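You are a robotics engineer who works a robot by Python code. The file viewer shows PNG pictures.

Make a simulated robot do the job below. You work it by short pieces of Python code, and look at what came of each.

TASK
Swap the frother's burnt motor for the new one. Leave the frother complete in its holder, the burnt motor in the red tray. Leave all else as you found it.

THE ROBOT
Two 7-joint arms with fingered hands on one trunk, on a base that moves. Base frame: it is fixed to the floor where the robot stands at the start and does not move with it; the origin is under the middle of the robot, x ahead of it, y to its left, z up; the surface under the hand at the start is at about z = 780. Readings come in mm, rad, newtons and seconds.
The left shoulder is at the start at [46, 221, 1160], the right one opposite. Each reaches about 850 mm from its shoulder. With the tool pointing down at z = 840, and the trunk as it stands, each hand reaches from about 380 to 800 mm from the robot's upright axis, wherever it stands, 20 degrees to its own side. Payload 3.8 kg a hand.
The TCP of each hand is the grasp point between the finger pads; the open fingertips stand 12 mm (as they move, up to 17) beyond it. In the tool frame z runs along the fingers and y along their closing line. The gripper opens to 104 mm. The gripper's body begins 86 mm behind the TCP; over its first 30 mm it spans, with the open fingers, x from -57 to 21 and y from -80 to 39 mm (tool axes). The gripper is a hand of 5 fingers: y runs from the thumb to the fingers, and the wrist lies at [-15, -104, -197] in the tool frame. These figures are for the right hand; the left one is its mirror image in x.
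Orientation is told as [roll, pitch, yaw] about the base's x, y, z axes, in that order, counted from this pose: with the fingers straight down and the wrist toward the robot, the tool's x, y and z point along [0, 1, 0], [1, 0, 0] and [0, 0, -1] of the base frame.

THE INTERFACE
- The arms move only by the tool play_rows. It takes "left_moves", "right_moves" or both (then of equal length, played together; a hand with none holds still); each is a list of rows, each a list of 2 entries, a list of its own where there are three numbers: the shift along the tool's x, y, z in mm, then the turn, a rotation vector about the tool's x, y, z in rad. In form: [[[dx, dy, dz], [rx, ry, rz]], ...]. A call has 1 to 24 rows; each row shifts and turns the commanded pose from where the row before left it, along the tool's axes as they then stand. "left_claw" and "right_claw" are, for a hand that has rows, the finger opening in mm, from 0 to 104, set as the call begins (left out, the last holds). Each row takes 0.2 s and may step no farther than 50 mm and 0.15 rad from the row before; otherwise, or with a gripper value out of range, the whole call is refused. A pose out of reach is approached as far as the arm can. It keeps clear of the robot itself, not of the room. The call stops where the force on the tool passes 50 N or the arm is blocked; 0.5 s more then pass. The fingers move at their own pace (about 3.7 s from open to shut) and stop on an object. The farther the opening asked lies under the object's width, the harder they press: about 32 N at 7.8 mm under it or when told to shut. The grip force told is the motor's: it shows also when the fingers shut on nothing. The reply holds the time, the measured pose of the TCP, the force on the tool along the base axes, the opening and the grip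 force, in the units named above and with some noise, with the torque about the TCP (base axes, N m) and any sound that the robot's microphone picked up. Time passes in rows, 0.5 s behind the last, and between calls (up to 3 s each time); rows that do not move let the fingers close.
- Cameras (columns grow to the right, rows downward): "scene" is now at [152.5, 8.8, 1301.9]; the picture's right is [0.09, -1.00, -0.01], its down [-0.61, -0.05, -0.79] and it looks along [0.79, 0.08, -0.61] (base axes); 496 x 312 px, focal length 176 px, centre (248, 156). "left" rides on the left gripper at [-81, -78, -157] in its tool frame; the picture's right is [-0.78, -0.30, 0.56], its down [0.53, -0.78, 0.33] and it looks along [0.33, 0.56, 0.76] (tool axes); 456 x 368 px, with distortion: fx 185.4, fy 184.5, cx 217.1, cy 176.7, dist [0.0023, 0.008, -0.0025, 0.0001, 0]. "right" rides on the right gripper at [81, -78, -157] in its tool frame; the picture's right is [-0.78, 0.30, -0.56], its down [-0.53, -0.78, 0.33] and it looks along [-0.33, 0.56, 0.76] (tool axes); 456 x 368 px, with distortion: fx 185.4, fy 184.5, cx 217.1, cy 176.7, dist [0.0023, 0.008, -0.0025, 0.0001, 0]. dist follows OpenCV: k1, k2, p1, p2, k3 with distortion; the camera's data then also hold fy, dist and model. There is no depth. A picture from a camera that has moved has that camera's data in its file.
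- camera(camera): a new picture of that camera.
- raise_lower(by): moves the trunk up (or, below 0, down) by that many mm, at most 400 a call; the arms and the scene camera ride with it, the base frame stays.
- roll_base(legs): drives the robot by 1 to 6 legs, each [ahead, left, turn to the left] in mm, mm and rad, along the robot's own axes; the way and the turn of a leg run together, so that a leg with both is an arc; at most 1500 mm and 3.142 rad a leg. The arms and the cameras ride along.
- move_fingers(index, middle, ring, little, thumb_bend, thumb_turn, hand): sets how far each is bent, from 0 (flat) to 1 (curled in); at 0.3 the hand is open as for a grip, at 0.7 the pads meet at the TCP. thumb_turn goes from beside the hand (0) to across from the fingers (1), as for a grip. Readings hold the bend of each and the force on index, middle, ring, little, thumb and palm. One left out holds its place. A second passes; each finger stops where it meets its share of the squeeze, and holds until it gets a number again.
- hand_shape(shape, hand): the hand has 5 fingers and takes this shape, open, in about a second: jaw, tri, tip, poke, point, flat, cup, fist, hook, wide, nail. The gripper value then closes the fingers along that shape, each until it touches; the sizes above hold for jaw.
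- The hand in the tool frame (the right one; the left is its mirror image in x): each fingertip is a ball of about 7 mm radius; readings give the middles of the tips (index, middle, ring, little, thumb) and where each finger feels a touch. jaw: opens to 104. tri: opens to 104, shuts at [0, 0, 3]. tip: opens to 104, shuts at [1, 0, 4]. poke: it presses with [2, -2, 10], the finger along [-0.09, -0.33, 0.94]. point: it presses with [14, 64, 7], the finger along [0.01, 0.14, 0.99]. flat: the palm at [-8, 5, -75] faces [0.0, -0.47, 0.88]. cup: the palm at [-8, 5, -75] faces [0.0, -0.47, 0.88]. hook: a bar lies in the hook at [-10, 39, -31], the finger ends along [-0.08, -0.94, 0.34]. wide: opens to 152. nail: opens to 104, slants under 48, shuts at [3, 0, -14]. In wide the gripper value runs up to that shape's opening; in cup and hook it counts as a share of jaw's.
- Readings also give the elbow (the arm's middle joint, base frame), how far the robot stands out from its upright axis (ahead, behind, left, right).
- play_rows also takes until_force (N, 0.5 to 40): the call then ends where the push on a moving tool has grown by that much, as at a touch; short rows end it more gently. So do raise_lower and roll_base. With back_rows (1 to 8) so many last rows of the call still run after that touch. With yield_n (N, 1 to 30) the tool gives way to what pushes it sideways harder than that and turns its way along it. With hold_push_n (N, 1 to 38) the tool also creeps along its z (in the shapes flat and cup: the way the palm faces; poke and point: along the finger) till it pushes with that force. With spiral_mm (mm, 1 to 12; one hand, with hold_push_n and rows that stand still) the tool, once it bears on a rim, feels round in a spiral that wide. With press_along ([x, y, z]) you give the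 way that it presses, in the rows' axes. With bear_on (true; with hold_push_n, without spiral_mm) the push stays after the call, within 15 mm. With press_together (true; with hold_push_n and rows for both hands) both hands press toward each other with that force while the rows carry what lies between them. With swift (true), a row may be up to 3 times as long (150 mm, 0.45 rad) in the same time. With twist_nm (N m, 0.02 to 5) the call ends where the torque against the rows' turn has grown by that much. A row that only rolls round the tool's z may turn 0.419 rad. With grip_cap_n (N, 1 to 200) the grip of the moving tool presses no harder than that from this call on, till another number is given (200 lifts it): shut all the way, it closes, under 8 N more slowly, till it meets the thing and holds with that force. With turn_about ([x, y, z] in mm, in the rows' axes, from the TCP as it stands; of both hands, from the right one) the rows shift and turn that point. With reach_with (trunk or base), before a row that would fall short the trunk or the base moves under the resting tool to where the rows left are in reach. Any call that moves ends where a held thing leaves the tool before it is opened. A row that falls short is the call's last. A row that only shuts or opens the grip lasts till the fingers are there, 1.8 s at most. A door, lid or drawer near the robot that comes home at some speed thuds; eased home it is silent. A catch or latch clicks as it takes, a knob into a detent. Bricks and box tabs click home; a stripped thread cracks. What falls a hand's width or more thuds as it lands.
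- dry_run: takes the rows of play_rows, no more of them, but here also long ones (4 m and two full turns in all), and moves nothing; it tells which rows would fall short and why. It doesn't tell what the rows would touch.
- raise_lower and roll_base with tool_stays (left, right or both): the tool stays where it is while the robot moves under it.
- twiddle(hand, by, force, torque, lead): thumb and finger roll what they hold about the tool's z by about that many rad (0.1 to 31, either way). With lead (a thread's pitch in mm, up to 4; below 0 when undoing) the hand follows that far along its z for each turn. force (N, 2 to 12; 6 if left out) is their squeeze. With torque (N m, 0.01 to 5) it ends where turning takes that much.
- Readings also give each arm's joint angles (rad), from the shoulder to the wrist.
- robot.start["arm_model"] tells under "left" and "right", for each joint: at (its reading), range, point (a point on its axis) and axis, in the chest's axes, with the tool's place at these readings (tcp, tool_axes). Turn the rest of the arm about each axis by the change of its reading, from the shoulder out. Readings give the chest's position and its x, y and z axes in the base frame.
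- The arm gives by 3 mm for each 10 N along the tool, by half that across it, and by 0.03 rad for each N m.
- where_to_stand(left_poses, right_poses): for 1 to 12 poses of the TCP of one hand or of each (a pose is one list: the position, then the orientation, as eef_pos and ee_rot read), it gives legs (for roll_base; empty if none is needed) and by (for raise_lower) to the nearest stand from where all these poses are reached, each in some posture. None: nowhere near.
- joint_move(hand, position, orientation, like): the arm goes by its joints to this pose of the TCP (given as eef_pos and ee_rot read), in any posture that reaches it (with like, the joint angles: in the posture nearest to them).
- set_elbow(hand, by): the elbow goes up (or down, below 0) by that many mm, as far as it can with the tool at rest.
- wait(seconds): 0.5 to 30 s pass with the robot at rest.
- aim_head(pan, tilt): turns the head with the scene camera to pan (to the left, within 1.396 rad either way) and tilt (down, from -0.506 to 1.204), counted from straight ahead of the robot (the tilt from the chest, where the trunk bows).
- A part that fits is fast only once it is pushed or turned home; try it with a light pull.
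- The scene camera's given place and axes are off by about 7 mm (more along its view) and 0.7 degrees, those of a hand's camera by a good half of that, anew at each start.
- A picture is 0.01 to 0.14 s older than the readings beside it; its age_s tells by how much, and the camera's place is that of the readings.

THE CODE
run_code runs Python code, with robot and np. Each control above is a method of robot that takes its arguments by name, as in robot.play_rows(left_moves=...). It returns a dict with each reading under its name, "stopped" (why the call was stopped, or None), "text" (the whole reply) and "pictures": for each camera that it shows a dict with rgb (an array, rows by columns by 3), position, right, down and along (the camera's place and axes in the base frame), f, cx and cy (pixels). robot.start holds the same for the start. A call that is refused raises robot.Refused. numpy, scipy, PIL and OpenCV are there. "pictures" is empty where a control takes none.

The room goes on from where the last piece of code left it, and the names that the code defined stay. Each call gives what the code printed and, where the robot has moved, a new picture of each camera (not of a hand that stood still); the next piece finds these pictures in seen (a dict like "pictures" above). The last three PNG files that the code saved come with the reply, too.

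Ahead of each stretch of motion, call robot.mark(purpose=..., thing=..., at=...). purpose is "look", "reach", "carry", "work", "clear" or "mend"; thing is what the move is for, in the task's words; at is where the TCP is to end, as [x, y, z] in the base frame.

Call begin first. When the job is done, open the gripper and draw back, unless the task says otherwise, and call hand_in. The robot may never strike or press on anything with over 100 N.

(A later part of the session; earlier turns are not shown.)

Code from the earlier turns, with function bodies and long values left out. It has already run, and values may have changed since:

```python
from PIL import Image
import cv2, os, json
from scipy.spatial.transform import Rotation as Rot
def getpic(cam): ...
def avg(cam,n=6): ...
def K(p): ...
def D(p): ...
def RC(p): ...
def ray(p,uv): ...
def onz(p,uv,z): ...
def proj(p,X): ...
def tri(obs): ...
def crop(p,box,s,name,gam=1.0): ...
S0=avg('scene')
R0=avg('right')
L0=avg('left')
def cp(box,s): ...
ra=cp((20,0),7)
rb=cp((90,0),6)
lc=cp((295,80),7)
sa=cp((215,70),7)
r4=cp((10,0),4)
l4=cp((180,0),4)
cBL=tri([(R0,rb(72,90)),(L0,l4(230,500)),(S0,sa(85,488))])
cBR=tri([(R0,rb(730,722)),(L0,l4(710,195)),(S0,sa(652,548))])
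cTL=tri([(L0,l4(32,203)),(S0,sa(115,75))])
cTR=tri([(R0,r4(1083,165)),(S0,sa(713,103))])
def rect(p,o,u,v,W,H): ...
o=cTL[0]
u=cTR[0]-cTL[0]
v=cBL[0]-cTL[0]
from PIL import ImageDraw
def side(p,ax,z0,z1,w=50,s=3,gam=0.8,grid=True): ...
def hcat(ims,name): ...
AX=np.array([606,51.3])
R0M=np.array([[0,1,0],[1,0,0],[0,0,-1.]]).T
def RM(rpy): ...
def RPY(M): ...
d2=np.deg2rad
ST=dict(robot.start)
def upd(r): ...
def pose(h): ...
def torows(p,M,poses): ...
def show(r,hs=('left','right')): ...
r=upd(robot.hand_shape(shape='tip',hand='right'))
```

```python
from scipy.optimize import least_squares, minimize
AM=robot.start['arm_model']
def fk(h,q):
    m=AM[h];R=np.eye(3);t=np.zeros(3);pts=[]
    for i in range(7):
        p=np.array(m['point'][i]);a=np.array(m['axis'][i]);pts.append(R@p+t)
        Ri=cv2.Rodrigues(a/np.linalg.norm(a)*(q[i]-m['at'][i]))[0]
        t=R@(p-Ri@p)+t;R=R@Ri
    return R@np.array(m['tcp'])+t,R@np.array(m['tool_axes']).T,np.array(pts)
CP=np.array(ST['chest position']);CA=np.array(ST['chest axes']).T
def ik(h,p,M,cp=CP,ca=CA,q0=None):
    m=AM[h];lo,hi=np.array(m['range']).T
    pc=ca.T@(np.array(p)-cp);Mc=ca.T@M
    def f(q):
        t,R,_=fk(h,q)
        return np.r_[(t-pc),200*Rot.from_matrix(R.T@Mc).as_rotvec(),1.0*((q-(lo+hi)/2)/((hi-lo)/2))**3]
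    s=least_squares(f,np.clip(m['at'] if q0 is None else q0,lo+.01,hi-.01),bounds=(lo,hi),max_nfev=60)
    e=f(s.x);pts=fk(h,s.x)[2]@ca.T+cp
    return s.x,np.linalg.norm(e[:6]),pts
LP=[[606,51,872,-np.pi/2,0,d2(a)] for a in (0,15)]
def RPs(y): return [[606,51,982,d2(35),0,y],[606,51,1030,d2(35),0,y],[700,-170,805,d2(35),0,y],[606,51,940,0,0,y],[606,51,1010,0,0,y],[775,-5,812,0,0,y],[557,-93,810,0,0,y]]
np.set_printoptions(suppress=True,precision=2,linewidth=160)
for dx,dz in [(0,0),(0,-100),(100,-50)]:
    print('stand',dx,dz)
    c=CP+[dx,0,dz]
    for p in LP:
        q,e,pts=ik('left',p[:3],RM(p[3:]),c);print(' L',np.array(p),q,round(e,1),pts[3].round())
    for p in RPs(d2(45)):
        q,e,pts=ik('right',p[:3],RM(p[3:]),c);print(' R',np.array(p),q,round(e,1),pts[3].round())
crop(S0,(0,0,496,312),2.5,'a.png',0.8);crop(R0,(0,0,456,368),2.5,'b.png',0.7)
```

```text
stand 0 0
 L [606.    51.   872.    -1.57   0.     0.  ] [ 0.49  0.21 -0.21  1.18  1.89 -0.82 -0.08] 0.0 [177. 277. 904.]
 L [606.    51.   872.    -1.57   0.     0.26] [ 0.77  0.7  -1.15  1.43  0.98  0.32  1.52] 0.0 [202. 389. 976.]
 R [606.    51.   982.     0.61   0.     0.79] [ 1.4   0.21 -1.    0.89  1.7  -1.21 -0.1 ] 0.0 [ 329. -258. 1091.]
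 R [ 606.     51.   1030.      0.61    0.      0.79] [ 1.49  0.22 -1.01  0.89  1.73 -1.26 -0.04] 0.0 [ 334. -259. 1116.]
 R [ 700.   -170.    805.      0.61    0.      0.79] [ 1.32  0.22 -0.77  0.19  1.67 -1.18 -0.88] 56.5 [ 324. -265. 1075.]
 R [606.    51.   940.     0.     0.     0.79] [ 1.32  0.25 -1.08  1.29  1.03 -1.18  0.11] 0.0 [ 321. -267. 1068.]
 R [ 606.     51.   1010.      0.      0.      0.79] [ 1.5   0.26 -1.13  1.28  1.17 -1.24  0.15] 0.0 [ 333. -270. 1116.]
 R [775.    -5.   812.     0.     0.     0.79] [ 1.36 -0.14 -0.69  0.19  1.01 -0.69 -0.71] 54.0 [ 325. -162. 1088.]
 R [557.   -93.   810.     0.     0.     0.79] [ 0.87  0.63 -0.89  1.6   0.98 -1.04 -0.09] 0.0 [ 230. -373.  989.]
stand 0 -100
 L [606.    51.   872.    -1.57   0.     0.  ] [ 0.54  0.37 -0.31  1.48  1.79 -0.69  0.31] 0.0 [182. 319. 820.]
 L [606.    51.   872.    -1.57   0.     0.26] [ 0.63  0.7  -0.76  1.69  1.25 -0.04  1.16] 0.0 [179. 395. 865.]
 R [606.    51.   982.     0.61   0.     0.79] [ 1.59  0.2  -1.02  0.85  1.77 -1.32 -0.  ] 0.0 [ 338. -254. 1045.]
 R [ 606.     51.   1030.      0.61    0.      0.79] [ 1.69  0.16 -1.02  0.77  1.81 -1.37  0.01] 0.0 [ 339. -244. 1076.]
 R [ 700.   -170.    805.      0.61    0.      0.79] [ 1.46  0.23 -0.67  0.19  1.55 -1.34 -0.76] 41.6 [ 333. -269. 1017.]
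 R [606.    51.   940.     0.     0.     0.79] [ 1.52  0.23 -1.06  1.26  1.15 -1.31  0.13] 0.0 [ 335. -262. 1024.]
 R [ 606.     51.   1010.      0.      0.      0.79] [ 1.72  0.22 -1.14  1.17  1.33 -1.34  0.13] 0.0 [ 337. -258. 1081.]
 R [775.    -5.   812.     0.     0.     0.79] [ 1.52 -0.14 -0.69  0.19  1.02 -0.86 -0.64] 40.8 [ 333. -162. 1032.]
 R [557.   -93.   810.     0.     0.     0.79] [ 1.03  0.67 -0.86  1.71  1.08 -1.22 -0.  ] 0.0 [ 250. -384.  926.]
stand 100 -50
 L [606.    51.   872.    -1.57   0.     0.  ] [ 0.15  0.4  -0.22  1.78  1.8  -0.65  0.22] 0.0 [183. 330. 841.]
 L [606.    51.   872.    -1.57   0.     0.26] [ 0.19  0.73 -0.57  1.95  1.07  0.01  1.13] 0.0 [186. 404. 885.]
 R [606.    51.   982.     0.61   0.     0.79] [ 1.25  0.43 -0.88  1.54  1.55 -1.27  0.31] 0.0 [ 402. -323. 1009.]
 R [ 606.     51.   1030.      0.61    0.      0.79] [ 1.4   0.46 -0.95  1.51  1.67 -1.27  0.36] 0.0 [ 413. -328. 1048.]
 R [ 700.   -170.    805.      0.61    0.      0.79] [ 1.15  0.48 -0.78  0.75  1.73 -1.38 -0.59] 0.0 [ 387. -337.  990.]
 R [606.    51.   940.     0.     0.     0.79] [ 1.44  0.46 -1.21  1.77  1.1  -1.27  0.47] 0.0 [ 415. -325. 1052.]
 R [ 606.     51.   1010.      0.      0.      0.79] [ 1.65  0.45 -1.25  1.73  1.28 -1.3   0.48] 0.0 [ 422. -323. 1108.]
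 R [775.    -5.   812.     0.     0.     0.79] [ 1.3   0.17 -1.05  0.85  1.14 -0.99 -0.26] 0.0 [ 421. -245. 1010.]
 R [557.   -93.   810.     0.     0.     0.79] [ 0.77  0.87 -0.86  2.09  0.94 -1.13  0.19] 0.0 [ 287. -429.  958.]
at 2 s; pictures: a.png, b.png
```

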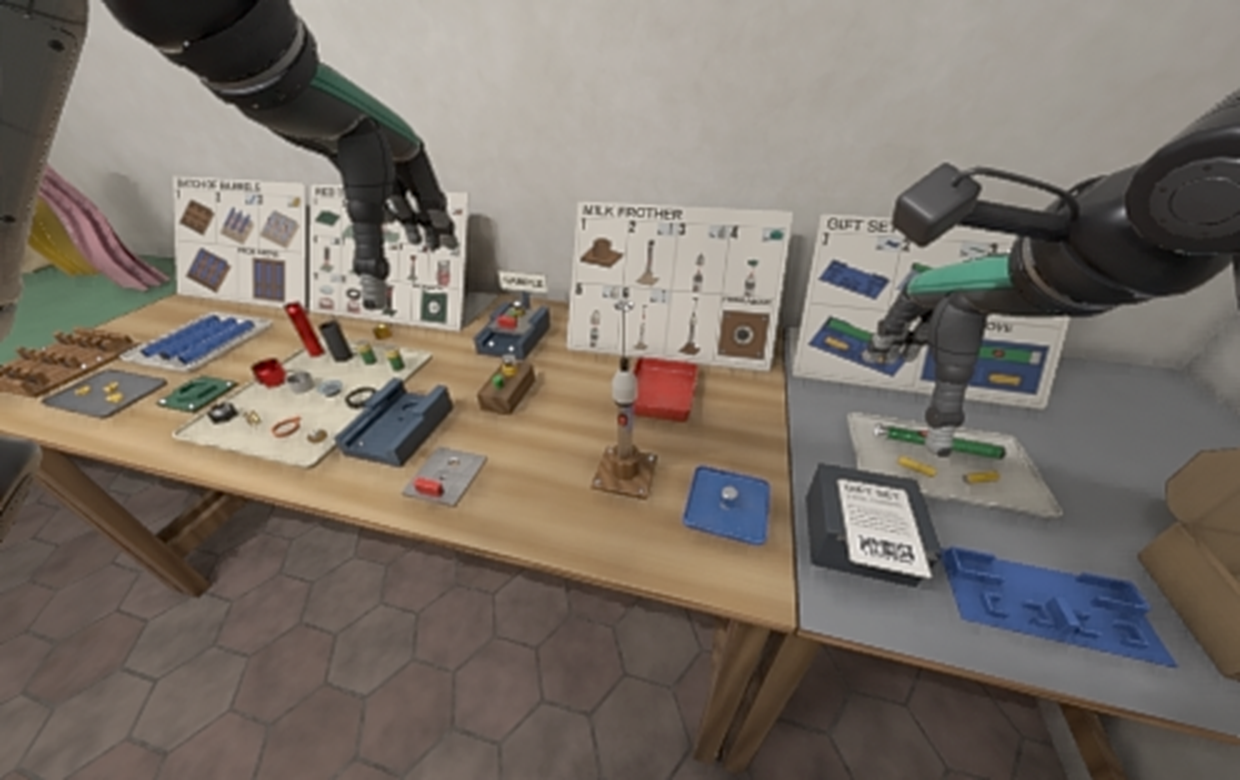

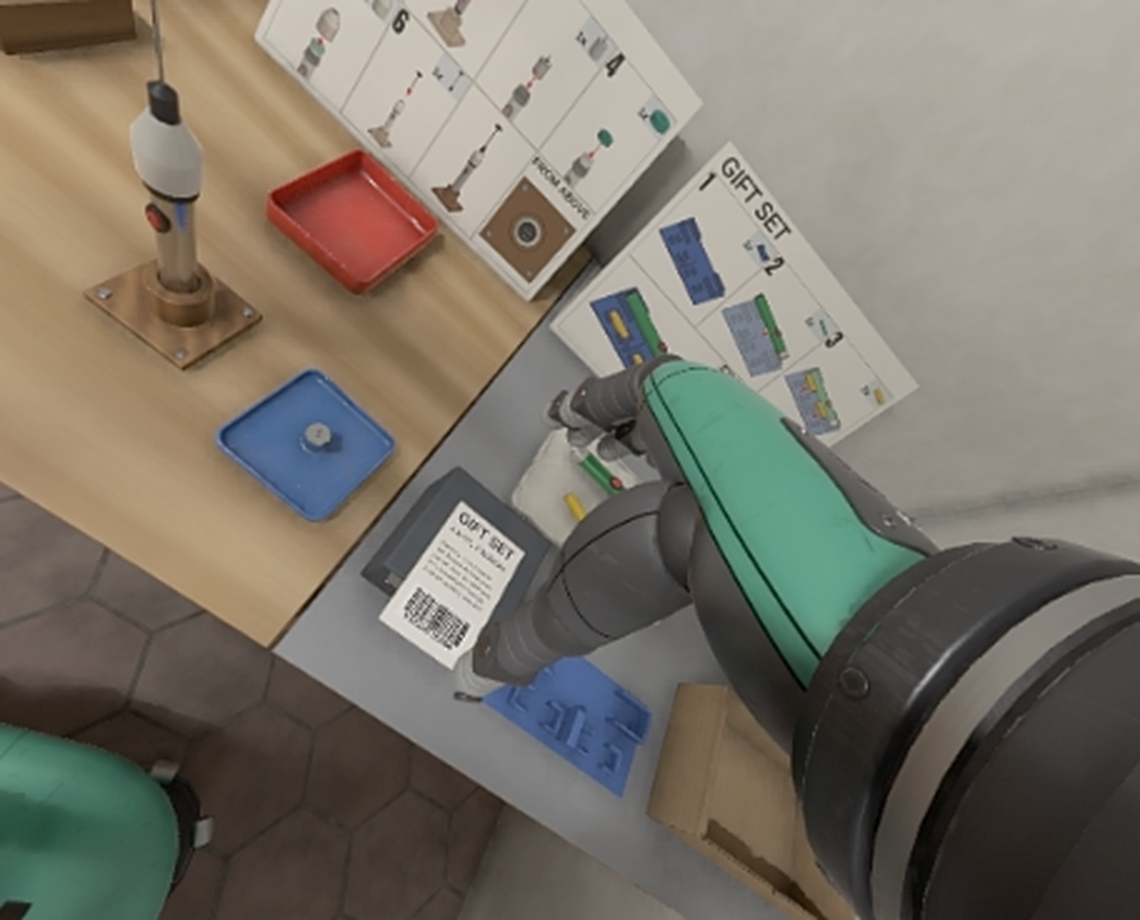

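```python
print('leg foot',onz(S0,(705/2.5,755/2.5),0),'base corner',onz(R0,(215/2.5,830/2.5),250),onz(L0,(360,330),250))
print('edge',onz(S0,(797/2.5,618/2.5),787),onz(S0,(400/2.5,530/2.5),787))
c=CP+[110,0,0]
for p in RPs(d2(45)):
    q,e,pts=ik('right',p[:3],RM(p[3:]),c);print(' R',np.array(p),q,round(e,1),pts[3].round())
assert onz(S0,(705/2.5,755/2.5),0)[0]>480
robot.mark(purpose='reach',thing='frother',at=[581,-196,1062])
r=upd(robot.roll_base(legs=[[110,0,0]]));print(r['text'])
```

```text
leg foot [ 452.78 -148.24    0.  ] base corner [ 187.4  -276.13  250.  ] [178.9 264.2 250. ]
edge [ 404.53 -165.39  787.  ] [479.01 345.48 787.  ]
 R [606.    51.   982.     0.61   0.     0.79] [ 1.17  0.49 -0.95  1.59  1.54 -1.17  0.28] 0.0 [ 399. -336. 1041.]
 R [ 606.     51.   1030.      0.61    0.      0.79] [ 1.25  0.47 -0.91  1.59  1.57 -1.24  0.34] 0.0 [ 409. -332. 1060.]
 R [ 700.   -170.    805.      0.61    0.      0.79] [ 1.08  0.44 -0.72  0.68  1.68 -1.35 -0.69] 0.0 [ 392. -327. 1020.]
 R [606.    51.   940.     0.     0.     0.79] [ 1.38  0.49 -1.29  1.81  1.02 -1.18  0.51] 0.0 [ 417. -333. 1083.]
 R [ 606.     51.   1010.      0.      0.      0.79] [ 1.43  0.44 -1.14  1.8   1.1  -1.34  0.47] 0.0 [ 425. -322. 1100.]
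 R [775.    -5.   812.     0.     0.     0.79] [ 1.19  0.15 -0.99  0.84  1.06 -0.94 -0.3 ] 0.0 [ 420. -240. 1032.]
 R [557.   -93.   810.     0.     0.     0.79] [ 0.5   0.75 -0.69  2.05  0.79 -1.14  0.06] 0.0 [ 261. -406.  958.]
Traceback (most recent call last):
  File "code7", line 7, in <module>
    assert onz(S0,(705/2.5,755/2.5),0)[0]>480
           ^^^^^^^^^^^^^^^^^^^^^^^^^^^^^^^^^^
AssertionError
at 2 s; pictures: none, as the robot has not moved
```

```python
robot.mark(purpose='reach',thing='frother',at=[581,-196,1062])
r=upd(robot.roll_base(legs=[[110,0,0]]));print(r['text'])
S1=avg('scene');R1=avg('right');L1=avg('left')
hcat([side(p,AX,760,1100,50,3.5) for p in (R1,L1,S1)],'a.png')
```

```text
time_s: 3.8
left_eef_pos: [597.2, 208.7, 1156.9]
left_ee_rot: [0.0, 0.004, -0.001]
left_contact_force: [-0.4, 0.1, -0.6]
left_wrist_torque: [0.01, 0.03, -0.01]
left_width: 102.3
left_gripper_force: 0.0
left_shape: tri
left_bend: [0.31, 0.3, 0.95, 0.96, 0.3, 0.97]
left_finger forces: [0.0, 0.0, 0.0, 0.0, 0.0, 0.1]
left_fingertips: [[-7.9, 58.5, 2.5], [8.8, 58.7, 4.3], [25.2, -7.0, -54.0], [37.1, -8.1, -61.0], [0.1, -60.2, 1.4]]
left_joint angles: [1.363, 0.763, -0.525, 1.995, 1.028, -2.009, 0.747]
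left_elbow: [372.6, 412.1, 1108.9]
right_eef_pos: [582.8, -195.0, 1062.3]
right_ee_rot: [0.0, 0.003, 0.002]
right_contact_force: [-0.4, 0.2, -0.5]
right_wrist_torque: [0.01, 0.0, -0.04]
right_width: 103.8
right_gripper_force: 0.0
right_shape: tip
right_bend: [0.3, 0.93, 0.95, 0.96, 0.3, 0.97]
right_finger forces: [0.0, 0.1, 0.1, 0.0, 0.1, 0.0]
right_fingertips: [[-0.1, 57.3, 1.5], [-9.1, -3.3, -47.2], [-24.3, -7.7, -55.2], [-36.0, -7.5, -62.7], [0.2, -60.0, 2.4]]
right_joint angles: [0.932, 0.646, -0.346, 2.203, 0.744, -2.007, 0.686]
right_elbow: [351.4, -389.6, 1014.2]
trunk travel left (down, up): [-237.0, 219.0]
robot x, y, heading: [111.3, -0.2, -0.004]
stands out: [562.0, 354.0, 492.0, 465.0]
chest position: [119.0, -0.7, 1164.5]
chest axes: [[0.9918, 0.0, -0.1281], [0.0, 1.0, 0.0], [0.1281, 0.0, 0.9918]]
head pan, tilt: [0.091, 0.534]
at 4 s; pictures: scene, right, left, a.png
```

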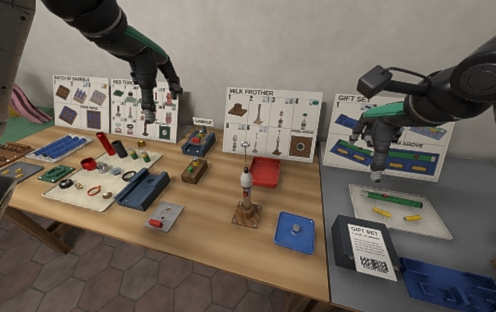

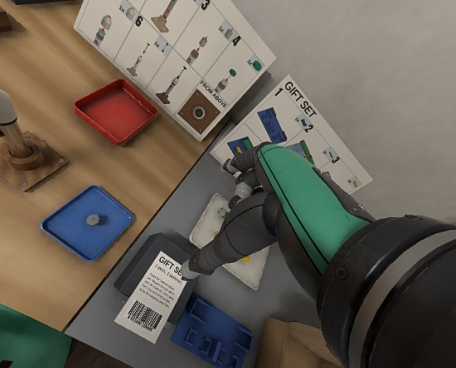

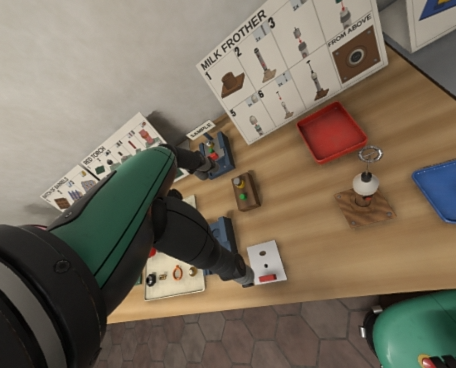

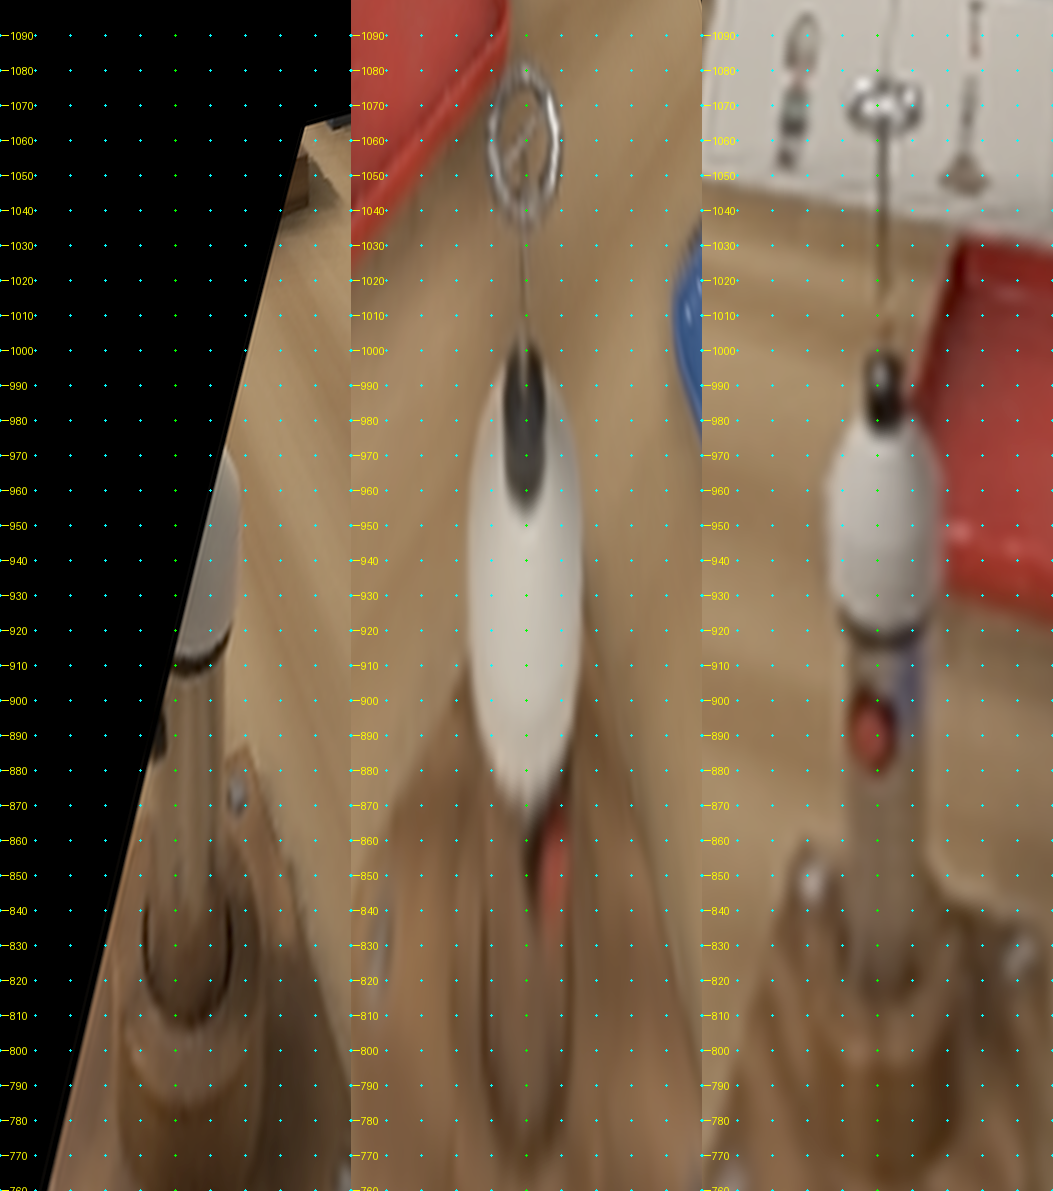

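```python
from scipy.spatial.transform import Slerp
from math import comb
def path(h,p1,rpy=None,via=(),n=None,step=35,start=None,ease=True):
    p0,M0=start if start else pose(h); p1=np.array(p1,float); M1=M0 if rpy is None else RM(rpy)
    C=np.array([p0]+[np.array(v,float) for v in via]+[p1]);k=len(C)-1
    t=np.linspace(0,1,400);B=sum(comb(k,i)*((1-t)**(k-i)*t**i)[:,None]*C[i] for i in range(k+1))
    s=np.r_[0,np.cumsum(np.linalg.norm(np.diff(B,axis=0),axis=1))]+t*1e-6;L=s[-1]
    rv=Rot.from_matrix(M0.T@M1).as_rotvec()
    if n is None: n=int(min(24,max(1,np.ceil(max(L/step,np.linalg.norm(rv)/0.1)))))
    out=[]
    for i in range(1,n+1):
        u=i/n
        if ease: u=0.45*u+0.55*(3*u*u-2*u**3)
        out.append((np.array([np.interp(u*L,s,B[:,j]) for j in range(3)]),M0@Rot.from_rotvec(rv*u).as_matrix()))
    return torows(p0,M0,out)
Z=[[0,0,0],[0,0,0]]
def go(h,p1,rpy=None,via=(),n=None,step=35,claw=None,still=0,ease=True,**kw):
    rows=path(h,p1,rpy,via,n,step,ease=ease)+[Z]*still
    a={h+'_moves':rows}
    if claw is not None:a[h+'_claw']=claw
    r=upd(robot.play_rows(**a,**kw));show(r);return r
LR=[-np.pi/2,0,d2(10)];WR=[d2(38),0,d2(36)]
lrows=path('left',[596,108,880],LR,via=[[580,210,950]],n=21)
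rrows=path('right',[638,7,992],WR,n=21)
d=robot.dry_run(left_moves=lrows,right_moves=rrows);print(d['text'])
d=robot.dry_run(left_moves=path('left',[606,51,872],LR,via=[[580,210,900]],n=22),right_moves=path('right',[606,51,982],WR,n=22));print(d['text'])
d=robot.dry_run(left_moves=path('left',[606,51,872],LR,via=[[580,210,900]],n=22),right_moves=path('right',[606,51,938],[0,0,d2(40)],n=22));print(d['text'])
```

```text
every row is in reach
left fingertips at the last pose, as now bent (base frame): [[653.0, 116.0, 890.0], [654.0, 115.0, 873.0], [579.0, 162.0, 857.0], [577.0, 168.0, 846.0], [537.0, 96.0, 882.0]]
right fingertips at the last pose, as now bent (base frame): [[683.0, 42.0, 990.0], [656.0, -24.0, 1023.0], [662.0, -41.0, 1020.0], [670.0, -52.0, 1018.0], [588.0, -27.0, 990.0]]
every row is in reach
left fingertips at the last pose, as now bent (base frame): [[663.0, 59.0, 882.0], [664.0, 58.0, 865.0], [589.0, 105.0, 849.0], [587.0, 111.0, 838.0], [547.0, 40.0, 874.0]]
right fingertips at the last pose, as now bent (base frame): [[651.0, 85.0, 980.0], [624.0, 20.0, 1013.0], [630.0, 2.0, 1010.0], [638.0, -8.0, 1008.0], [556.0, 16.0, 980.0]]
every row is in reach
left fingertips at the last pose, as now bent (base frame): [[663.0, 59.0, 882.0], [664.0, 58.0, 865.0], [589.0, 105.0, 849.0], [587.0, 111.0, 838.0], [547.0, 40.0, 874.0]]
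right fingertips at the last pose, as now bent (base frame): [[650.0, 88.0, 936.0], [609.0, 42.0, 985.0], [615.0, 26.0, 993.0], [622.0, 18.0, 1000.0], [559.0, 12.0, 936.0]]
at 4 s; pictures: scene
```

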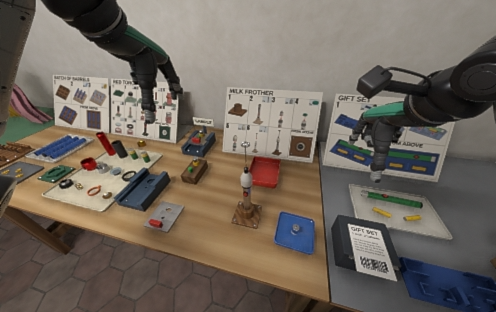

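```python
robot.mark(purpose='reach',thing="frother's handle (left) and whisk (right)",at=[596,108,880])
r=upd(robot.play_rows(left_moves=lrows,right_moves=rrows,left_claw=50,right_claw=36));print(r['text'])
S2=avg('scene',3);R2=avg('right');L2=avg('left')
hcat([side(p,AX,780,1080,40,4) for p in (R2,L2,S2)],'a.png')
```

```text
time_s: 8.4
left_eef_pos: [595.5, 108.7, 881.2]
left_ee_rot: [-1.572, -0.005, 0.179]
left_contact_force: [0.9, 0.1, 0.7]
left_wrist_torque: [0.0, 0.01, 0.02]
left_width: 49.8
left_gripper_force: 0.1
left_shape: tri
left_bend: [0.51, 0.51, 0.95, 0.96, 0.5, 1.0]
left_finger forces: [0.0, 0.0, 0.0, 0.1, 0.0, 0.0]
left_fingertips: [[-9.6, 32.8, 4.4], [8.8, 31.4, 3.7], [25.2, -7.0, -54.0], [36.7, -8.0, -62.0], [0.1, -32.6, 2.7]]
left_joint angles: [-0.079, 0.319, -0.033, 1.834, 1.836, -0.634, 0.049]
left_elbow: [129.7, 312.9, 880.8]
right_eef_pos: [637.3, 6.1, 992.5]
right_ee_rot: [0.661, -0.003, 0.628]
right_contact_force: [-0.6, -0.3, 0.0]
right_wrist_torque: [0.01, 0.05, 0.01]
right_width: 35.9
right_gripper_force: 0.1
right_shape: tip
right_bend: [0.56, 0.93, 0.95, 0.96, 0.57, 1.0]
right_finger forces: [0.0, 0.0, 0.1, 0.0, 0.0, 0.0]
right_fingertips: [[0.1, 25.4, 3.6], [-8.8, -4.2, -46.7], [-25.3, -6.5, -55.0], [-36.0, -7.5, -62.7], [0.4, -24.5, 3.1]]
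right_joint angles: [0.922, 0.33, -0.494, 1.59, 1.251, -1.419, 0.293]
right_elbow: [376.4, -300.5, 981.6]
left joints allow a turn about the tool's z of: [2.793, -3.316]
right joints allow a turn about the tool's z of: [2.443, -1.571]
trunk travel left (down, up): [-237.0, 219.0]
robot x, y, heading: [111.0, -0.2, -0.004]
stands out: [606.0, 354.0, 373.0, 376.0]
chest position: [117.7, -0.8, 1164.8]
chest axes: [[0.9919, 0.0, -0.1269], [0.0, 1.0, 0.0], [0.1269, 0.0, 0.9919]]
head pan, tilt: [0.091, 0.534]
at 8 s; pictures: scene, right, left, a.png
```

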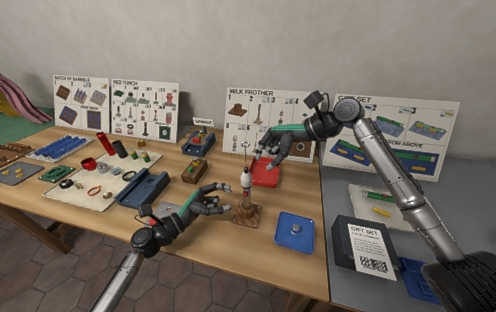

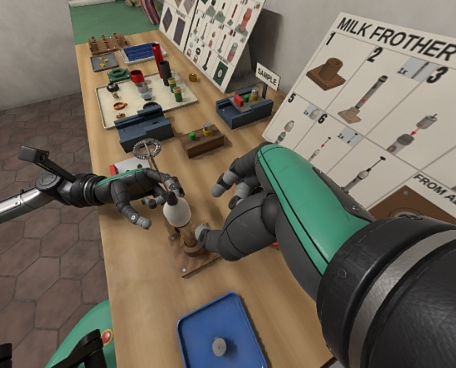

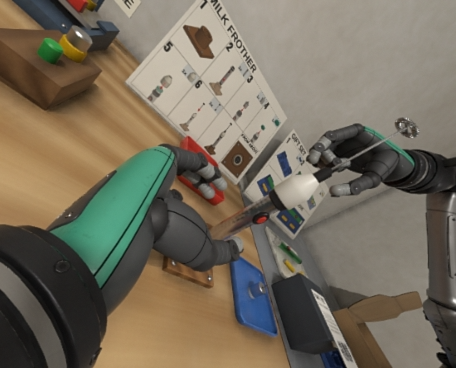

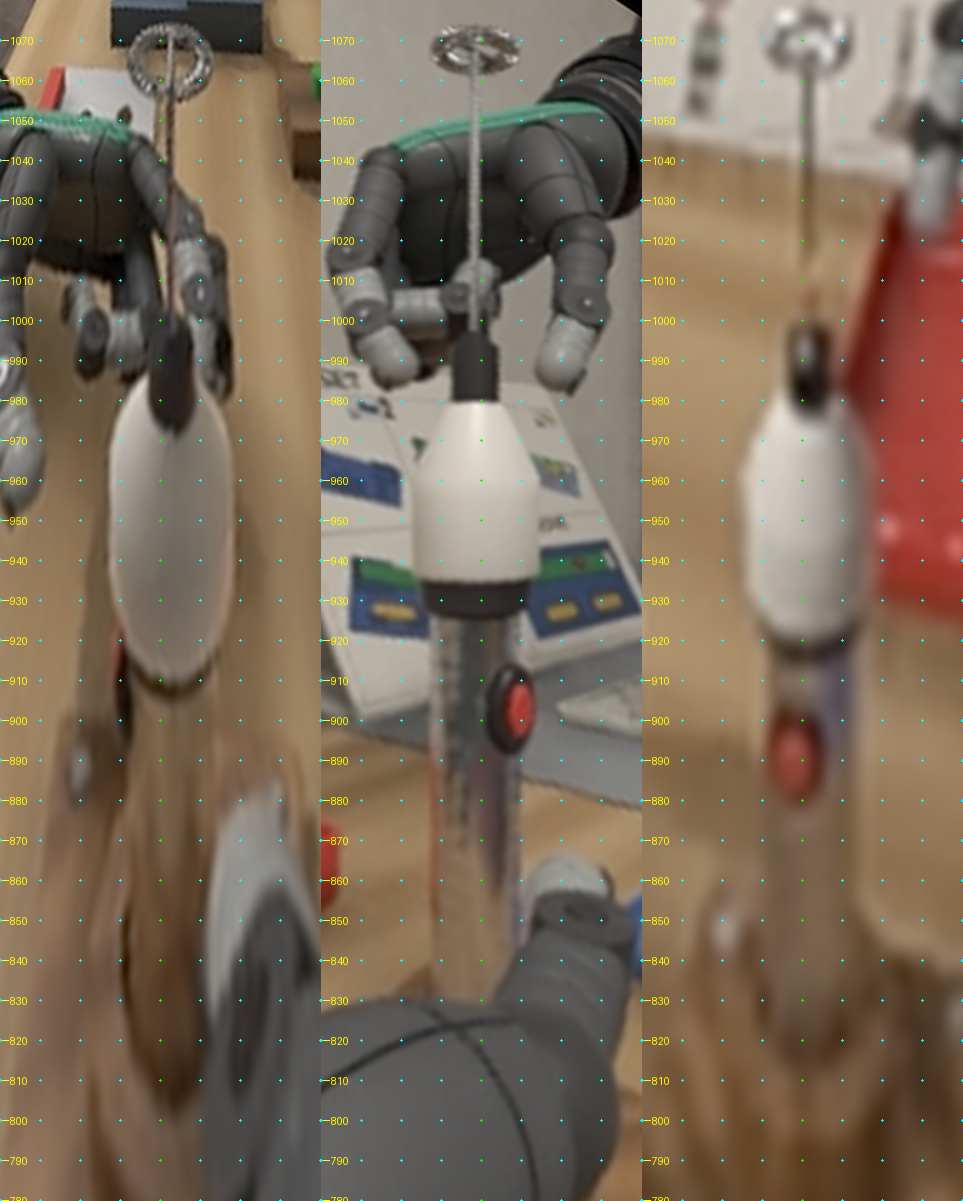

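```python
def tips(h,st=None):
    st=st or ST
    return np.array(st[h+'_eef_pos'])+np.array(st[h+'_fingertips'])@RM(st[h+'_ee_rot']).T
def view(p,X,w=45,s=8,up=(0,0,1),balls=(),pts=(),gam=0.75,h=None):
    X=np.array(X,float);h=h or w;d=X-p['position'];L=np.linalg.norm(d);d/=L
    rt=np.cross(d,up);rt/=np.linalg.norm(rt);dn=np.cross(d,rt)
    o=X-rt*w-dn*h
    a=rect(p,o,rt*2*w,dn*2*h,int(2*w*s)+1,int(2*h*s)+1)
    im=Image.fromarray((255*(a/255.)**gam).astype(np.uint8));dr=ImageDraw.Draw(im)
    def to(Y):
        v=np.array(Y)-p['position'];k=L/(v@d);q=p['position']+v*k-o;return q@rt*s,q@dn*s,k
    for b in balls:
        x,y,k=to(b);rr=7*k*s;dr.ellipse([x-rr,y-rr,x+rr,y+rr],outline='lime')
    for b in pts:
        x,y,k=to(b);dr.ellipse([x-1.5,y-1.5,x+1.5,y+1.5],fill='red')
    im.uv=lambda x,y:tuple(proj(p,o+rt*x/s+dn*y/s)[0])
    return im
ST2=dict(ST)
tr,tl=tips('right'),tips('left')
axp=[[606,51.3,z] for z in range(830,1080,10)]
vA=view(R2,ST['right_eef_pos'],50,6,balls=tr,pts=axp);vB=view(L2,ST['right_eef_pos'],50,6,balls=tr,pts=axp)
vC=view(R2,ST['left_eef_pos'],50,6,balls=tl,pts=axp);vD=view(L2,ST['left_eef_pos'],50,6,balls=tl,pts=axp)
hcat([vA,vB],'a.png');hcat([vC,vD],'b.png')
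for p,h in((R2,'right'),(L2,'left')):
    t,M=pose(h);print(M.T@(p['position']-t),M.T@RC(p))
```

```text
[  80.61  -77.67 -156.51] [[-0.78 -0.53 -0.33]
 [ 0.29 -0.78  0.56]
 [-0.56  0.33  0.76]]
[ -83.38  -78.19 -158.02] [[-0.78  0.54  0.33]
 [-0.3  -0.78  0.56]
 [ 0.56  0.33  0.76]]
at 8 s; pictures: a.png, b.png
```

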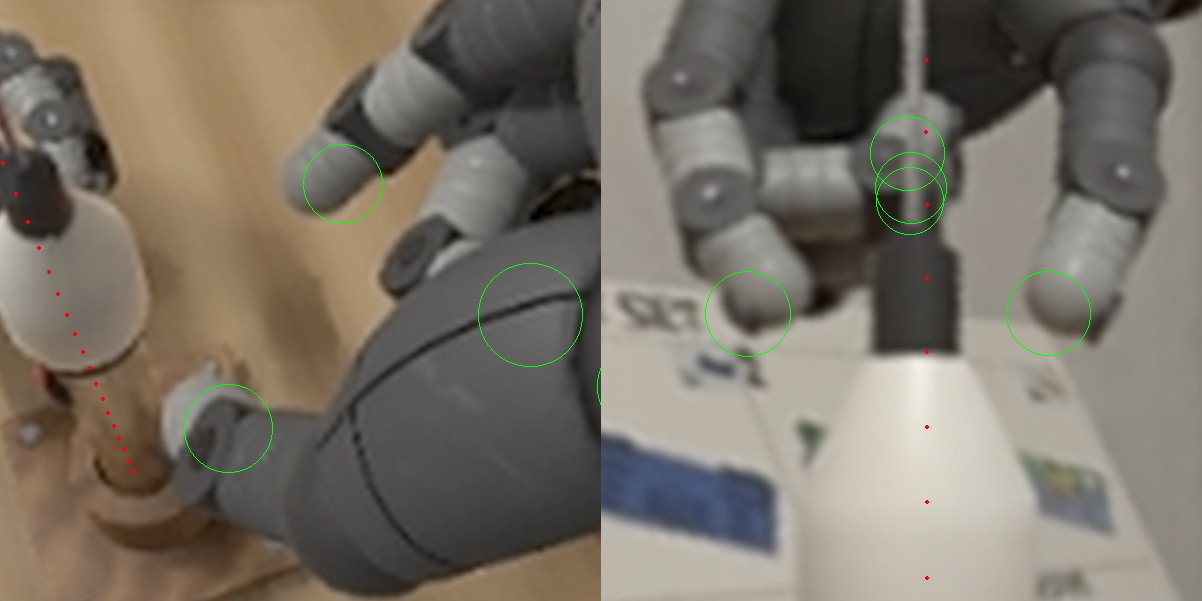

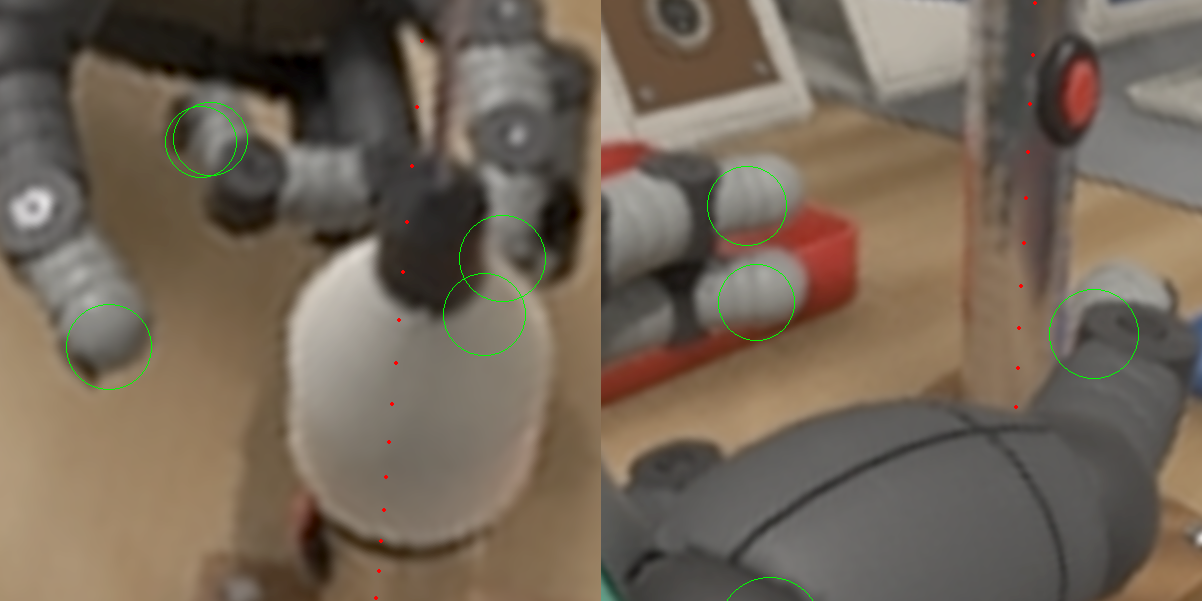

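```python
PICS=dict(R0=R0,R1=R1,R2=R2,L0=L0,L1=L1,L2=L2,S0=S0,S1=S1)
LM={'NL':[579.3,88.8,794],'NR':[567.8,24.8,794.9],'FR':[632.7,13.6,795],'mot':[557,-93.3,817],'ring':[606,51.3,1064],
 'above':tri([(R0,rb(724,556)),(L0,l4(597,167))])[0],'peg':tri([(L0,l4(203,674)),(L2,(47,44))])[0],'hold1':tri([(L0,l4(148,235)),(R2,(328,61))])[0]}
print(LM)
VW={}
W=150
sheet=Image.new('RGB',(W*8,W*8))
for i,(k,X) in enumerate(LM.items()):
    for j,(n,p) in enumerate(PICS.items()):
        uv=proj(p,X)[0]
        if not(0<uv[0]<p['rgb'].shape[1] and 0<uv[1]<p['rgb'].shape[0]):continue
        w=15 if i<3 else (18.75 if i<5 else 30)
        v=view(p,X,w,75/w,pts=[X]);VW[k,n]=(v,j*W,i*W);ImageDraw.Draw(v).text((2,2),k+n,fill='yellow');sheet.paste(v,(j*W,i*W))
sheet.save('a.png')
```

```text
{'NL': [579.3, 88.8, 794], 'NR': [567.8, 24.8, 794.9], 'FR': [632.7, 13.6, 795], 'mot': [557, -93.3, 817], 'ring': [606, 51.3, 1064], 'above': array([ 921.5, -151.1,  847.5]), 'peg': array([756.2, 289.5, 835.5]), 'hold1': array([1007.3,  128.6,  999.1])}
at 8 s; pictures: a.png
```

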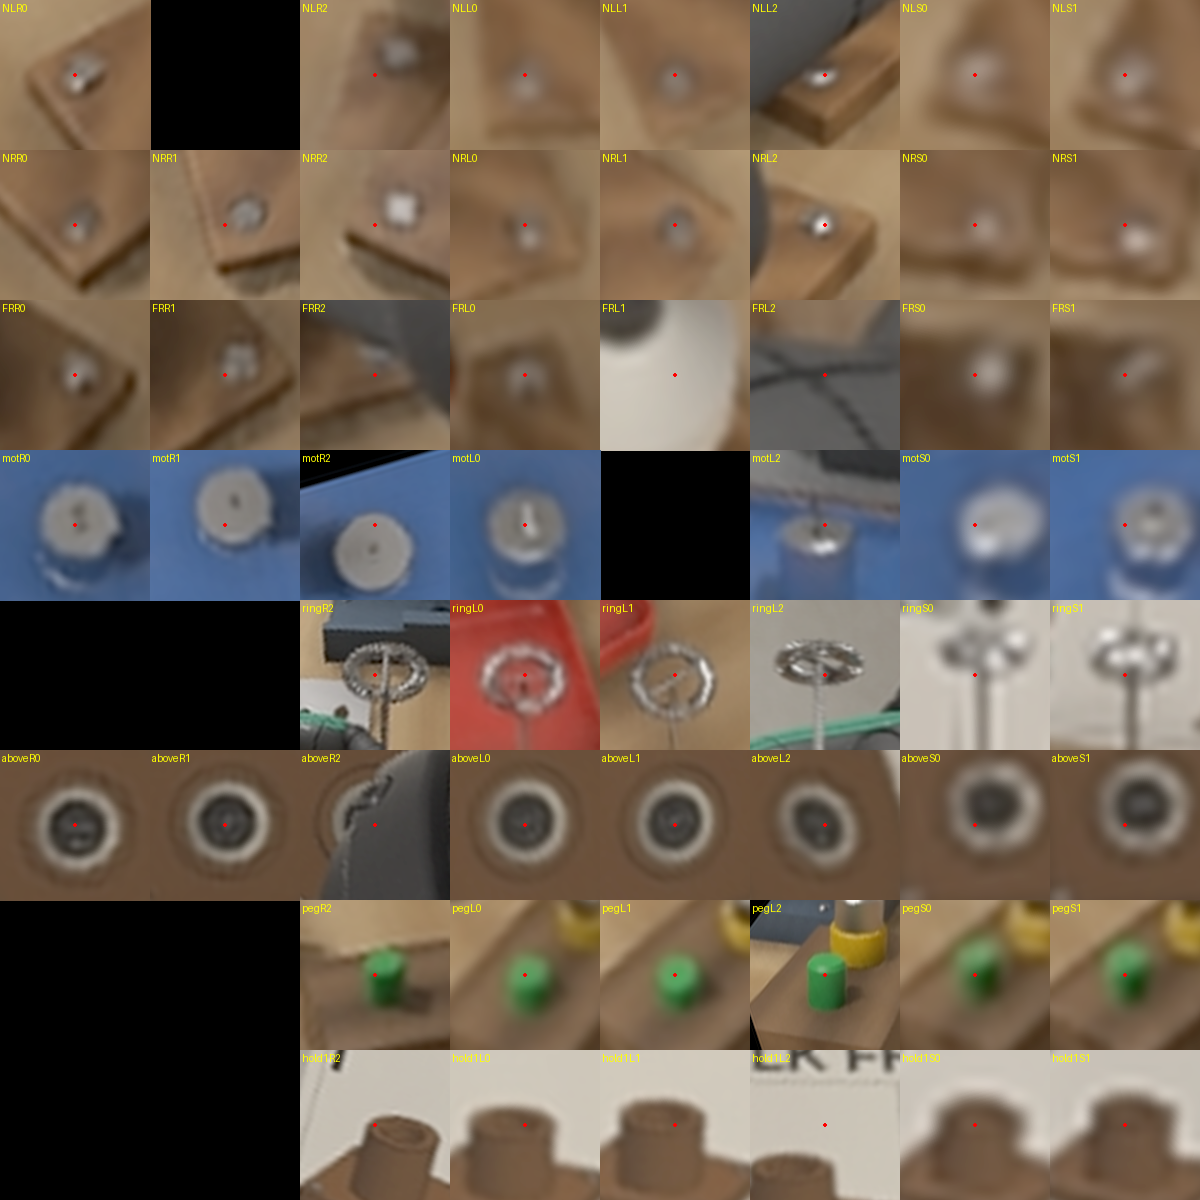

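```python
clicks={'NL':dict(R0=(84,73),R2=(398,53),L0=(525,84),L1=(675,79),L2=(820,76),S0=(978,72),S1=(1130,75)),
'NR':dict(R0=(81,222),R1=(246,214),R2=(402,208),L0=(526,231),L1=(678,230),L2=(821,224),S0=(984,227),S1=(1136,235)),
'FR':dict(R0=(79,373),R1=(239,361),L0=(526,377),S0=(988,371),S1=(1138,370)),
'mot':dict(R0=(78,519),R1=(234,505),R2=(374,551),L0=(526,524),L2=(817,535),S0=(1000,520),S1=(1153,522)),
'ring':dict(R2=(386,671),L0=(523,679),L1=(673,680),L2=(820,662),S0=(984,649),S1=(1134,656)),
'above':dict(R0=(77,828),R1=(227,822),L0=(526,822),L1=(675,821),L2=(819,825),S0=(992,806),S1=(1142,806)),
'peg':dict(R2=(385,963),L0=(529,970),L1=(681,972),L2=(826,962),S0=(980,954),S1=(1128,957)),
'hold1':dict(R2=(402,1134),L0=(512,1123),L1=(662,1116),L2=(790,1167),S0=(981,1113),S1=(1133,1110))}
OBS=[(k,n,VW[k,n][0].uv(x-VW[k,n][1],y-VW[k,n][2])) for k,c in clicks.items() for n,(x,y) in c.items()]
FIX=[(tr[0],'R2',vA.uv(322,178)),(tr[4],'R2',vA.uv(207,415)),(tr[0],'L2',vB.uv(768-601,290)),(tr[4],'L2',vB.uv(1068-601,295)),
(tl[4],'R2',vC.uv(110,328)),(tl[0],'L2',vD.uv(763-601,192)),(tl[1],'L2',vD.uv(770-601,288)),(tl[4],'L2',vD.uv(1122-601,308))]
def corr(p,c):
    q=dict(p);R=RC(p);q['position']=p['position']+R@c[:3];R=R@cv2.Rodrigues(np.array(c[3:6],float))[0]
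    q['right'],q['down'],q['along']=R.T;return q
names=list(LM);pn=list(PICS)
def res(x,fw=0.7):
    C=dict(R=x[:6],L=x[6:12],S=x[12:18]);X=dict(zip(names,x[18:18+3*len(names)].reshape(-1,3)));E=dict(zip(pn,x[18+3*len(names):].reshape(-1,6)))
    Q={n:corr(p,C[n[0]]+E[n]) for n,p in PICS.items()}
    e=[(proj(Q[n],X[k])[0]-uv)/0.35 for k,n,uv in OBS]+[(proj(Q[n],Y)[0]-uv)*fw for Y,n,uv in FIX]
    return np.r_[np.ravel(e),x[:12]/np.tile([3,3,3,.007,.007,.007],2),x[12:18]/[6,6,8,.012,.012,.012],(x[18+3*len(names):].reshape(-1,6)/[.7,.7,.7,.002,.002,.002]).ravel()]
x0=np.r_[np.zeros(18),np.ravel([LM[k] for k in names]),np.zeros(6*len(pn))]
np.set_printoptions(precision=3)
for fw in (0,0.7):
    s=least_squares(res,x0,args=(fw,),x_scale='jac');print('cost',s.cost,s.x[:18].reshape(3,6))
    X=dict(zip(names,s.x[18:18+3*len(names)].reshape(-1,3).round(1)));print(X,(X['NL']+X['FR'])/2)
    print(res(s.x,1)[2*len(OBS):2*len(OBS)+16].reshape(-1,2).round(1).tolist())
    print(s.x[18+3*len(names):].reshape(-1,6))
CAL=dict(right=s.x[:6],left=s.x[6:12],scene=s.x[12:18])
R2c,L2c=corr(R2,CAL['right']),corr(L2,CAL['left'])
AX=X['ring'][:2]
hcat([side(p,AX,780,1080,40,4) for p in (R2c,L2c)],'a.png')
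```

```text
cost 14.355331619684888 [[ 1.797 -0.994 -3.424 -0.001 -0.004 -0.001]
 [-2.401 -2.672  0.716 -0.002 -0.006  0.005]
 [-3.798  0.584 14.369 -0.003 -0.003  0.004]]
{'NL': array([582.3,  93.6, 792.1]), 'NR': array([570.9,  29.1, 792.1]), 'FR': array([636.7,  17.7, 791.5]), 'mot': array([561.7, -91.8, 809.9]), 'ring': array([ 609.2,   54.4, 1064. ]), 'above': array([ 930.9, -151.2,  841.9]), 'peg': array([761.3, 292.6, 839.1]), 'hold1': array([1050. ,  136.6,  981. ])} [609.5   55.65 791.8 ]
[[2.8, 1.0], [3.1, 1.6], [-0.5, 0.4], [0.2, -0.0], [1.5, 1.3], [0.4, 0.6], [0.4, 1.0], [-1.8, 0.5]]
[[ 0.242 -0.226 -0.356  0.001  0.     0.002]
 [ 0.111  0.157 -0.306 -0.    -0.    -0.   ]
 [-0.255  0.015  0.475 -0.001 -0.    -0.001]
 [-0.006 -0.12   0.104  0.     0.     0.001]
 [ 0.14  -0.317 -0.188  0.    -0.    -0.   ]
 [-0.265  0.291  0.122 -0.    -0.     0.   ]
 [ 0.029 -0.03   0.06   0.     0.    -0.   ]
 [-0.08   0.038  0.05  -0.    -0.     0.   ]]
cost 18.33297330563344 [[ 3.017 -0.837 -3.733 -0.002 -0.002 -0.002]
 [-3.045 -2.308  1.376 -0.001 -0.003  0.003]
 [-3.947  0.86  13.749 -0.003 -0.     0.002]]
{'NL': array([583.1,  92.1, 790.6]), 'NR': array([571.6,  27.4, 790.8]), 'FR': array([637.6,  15.9, 790.2]), 'mot': array([562.4, -93.9, 808.9]), 'ring': array([ 610. ,   53.8, 1063.4]), 'above': array([ 933.2, -153.7,  841.1]), 'peg': array([762.8, 291.9, 837.2]), 'hold1': array([1052.6,  135.7,  980. ])} [610.35  54.   790.4 ]
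[[1.4, 0.4], [1.6, 0.9], [0.1, 0.1], [0.9, -0.2], [0.5, 0.7], [0.8, 0.2], [0.7, 0.6], [-1.2, 0.3]]
[[ 0.244 -0.2   -0.343  0.001  0.     0.001]
 [ 0.196  0.064 -0.178  0.     0.    -0.   ]
 [-0.276  0.09   0.318 -0.001 -0.001 -0.001]
 [ 0.124 -0.157 -0.103  0.     0.001  0.001]
 [ 0.227 -0.536 -0.363  0.001 -0.    -0.001]
 [-0.516  0.568  0.541 -0.001 -0.001  0.   ]
 [ 0.017  0.008  0.037  0.     0.    -0.   ]
 [-0.07   0.003  0.068 -0.    -0.     0.   ]]
at 8 s; pictures: a.png
```

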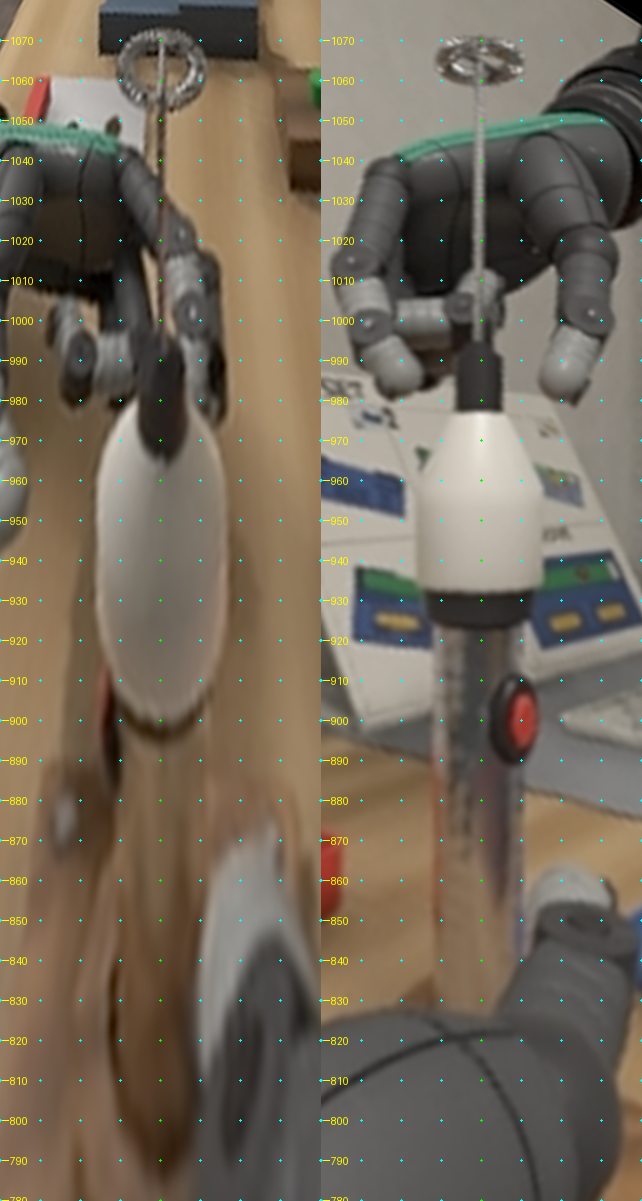

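```python
AX=np.array([610.3,54.0])
def pic(cam,n=4): return corr(avg(cam,n),CAL[cam])
def tcp_for(c,rpy,off=3.3): return np.array(c,float)-off*RM(rpy)[:,2]
LG=tcp_for([*AX,868],LR,3);WG=tcp_for([*AX,985],WR)
robot.mark(purpose='reach',thing="frother's handle (left) and whisk (right)",at=WG.tolist())
r=upd(robot.play_rows(left_moves=path('left',LG,LR,n=6),right_moves=path('right',WG,WR,n=6)));show(r)
def look(X,w=40,s=7,name='a.png',pts=None,balls=True):
    global Rp,Lp
    Rp,Lp=pic('right'),pic('left')
    if pts is None: pts=[[*AX,z] for z in range(830,1080,10)]
    b=tips('right')[[0,1,4]] if balls else ()
    vs=[view(p,X,w,s,balls=b,pts=pts) for p in (Rp,Lp)];hcat(vs,name);return vs
look([*AX,985])
hcat([view(p,[*AX,870],40,7,balls=tips('left'),pts=[[*AX,z] for z in range(830,1080,10)]) for p in (Rp,Lp)],'b.png')
print(tips('right'),tips('left'))
```

```text
t 10.2 stopped: None
left eef_pos=[609.6, 57.3, 868.2] ee_rot=[-1.571, 0.003, 0.171] contact_force=[0.3, 0.9, -0.9] wrist_torque=[0.0, 0.02, -0.01] width=49.8 gripper_force=0.1 finger forces=[0.1, 0.0, 0.0, 0.0, 0.0, 0.0]
right eef_pos=[611.3, 51.8, 986.7] ee_rot=[0.666, 0.002, 0.627] contact_force=[-0.1, 0.3, -0.1] wrist_torque=[-0.04, 0.02, 0.01] width=35.9 gripper_force=0.1 finger forces=[0.0, 0.0, 0.0, 0.0, 0.0, 0.0]
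  | left joints allow a turn about the tool's z of: [2.618, 0.0]
  | right joints allow a turn about the tool's z of: [2.443, -1.745]
[[ 630.513   68.564  983.88 ]
 [ 628.938   20.404 1017.991]
 [ 637.69     4.391 1014.328]
 [ 644.607   -6.862 1013.773]
 [ 590.148   39.229  984.559]] [[642.698  58.552 877.702]
 [641.146  58.991 859.307]
 [593.439 109.303 843.01 ]
 [591.059 117.008 831.512]
 [577.935  49.092 868.198]]
at 10 s; pictures: scene, right, left, a.png, b.png
```

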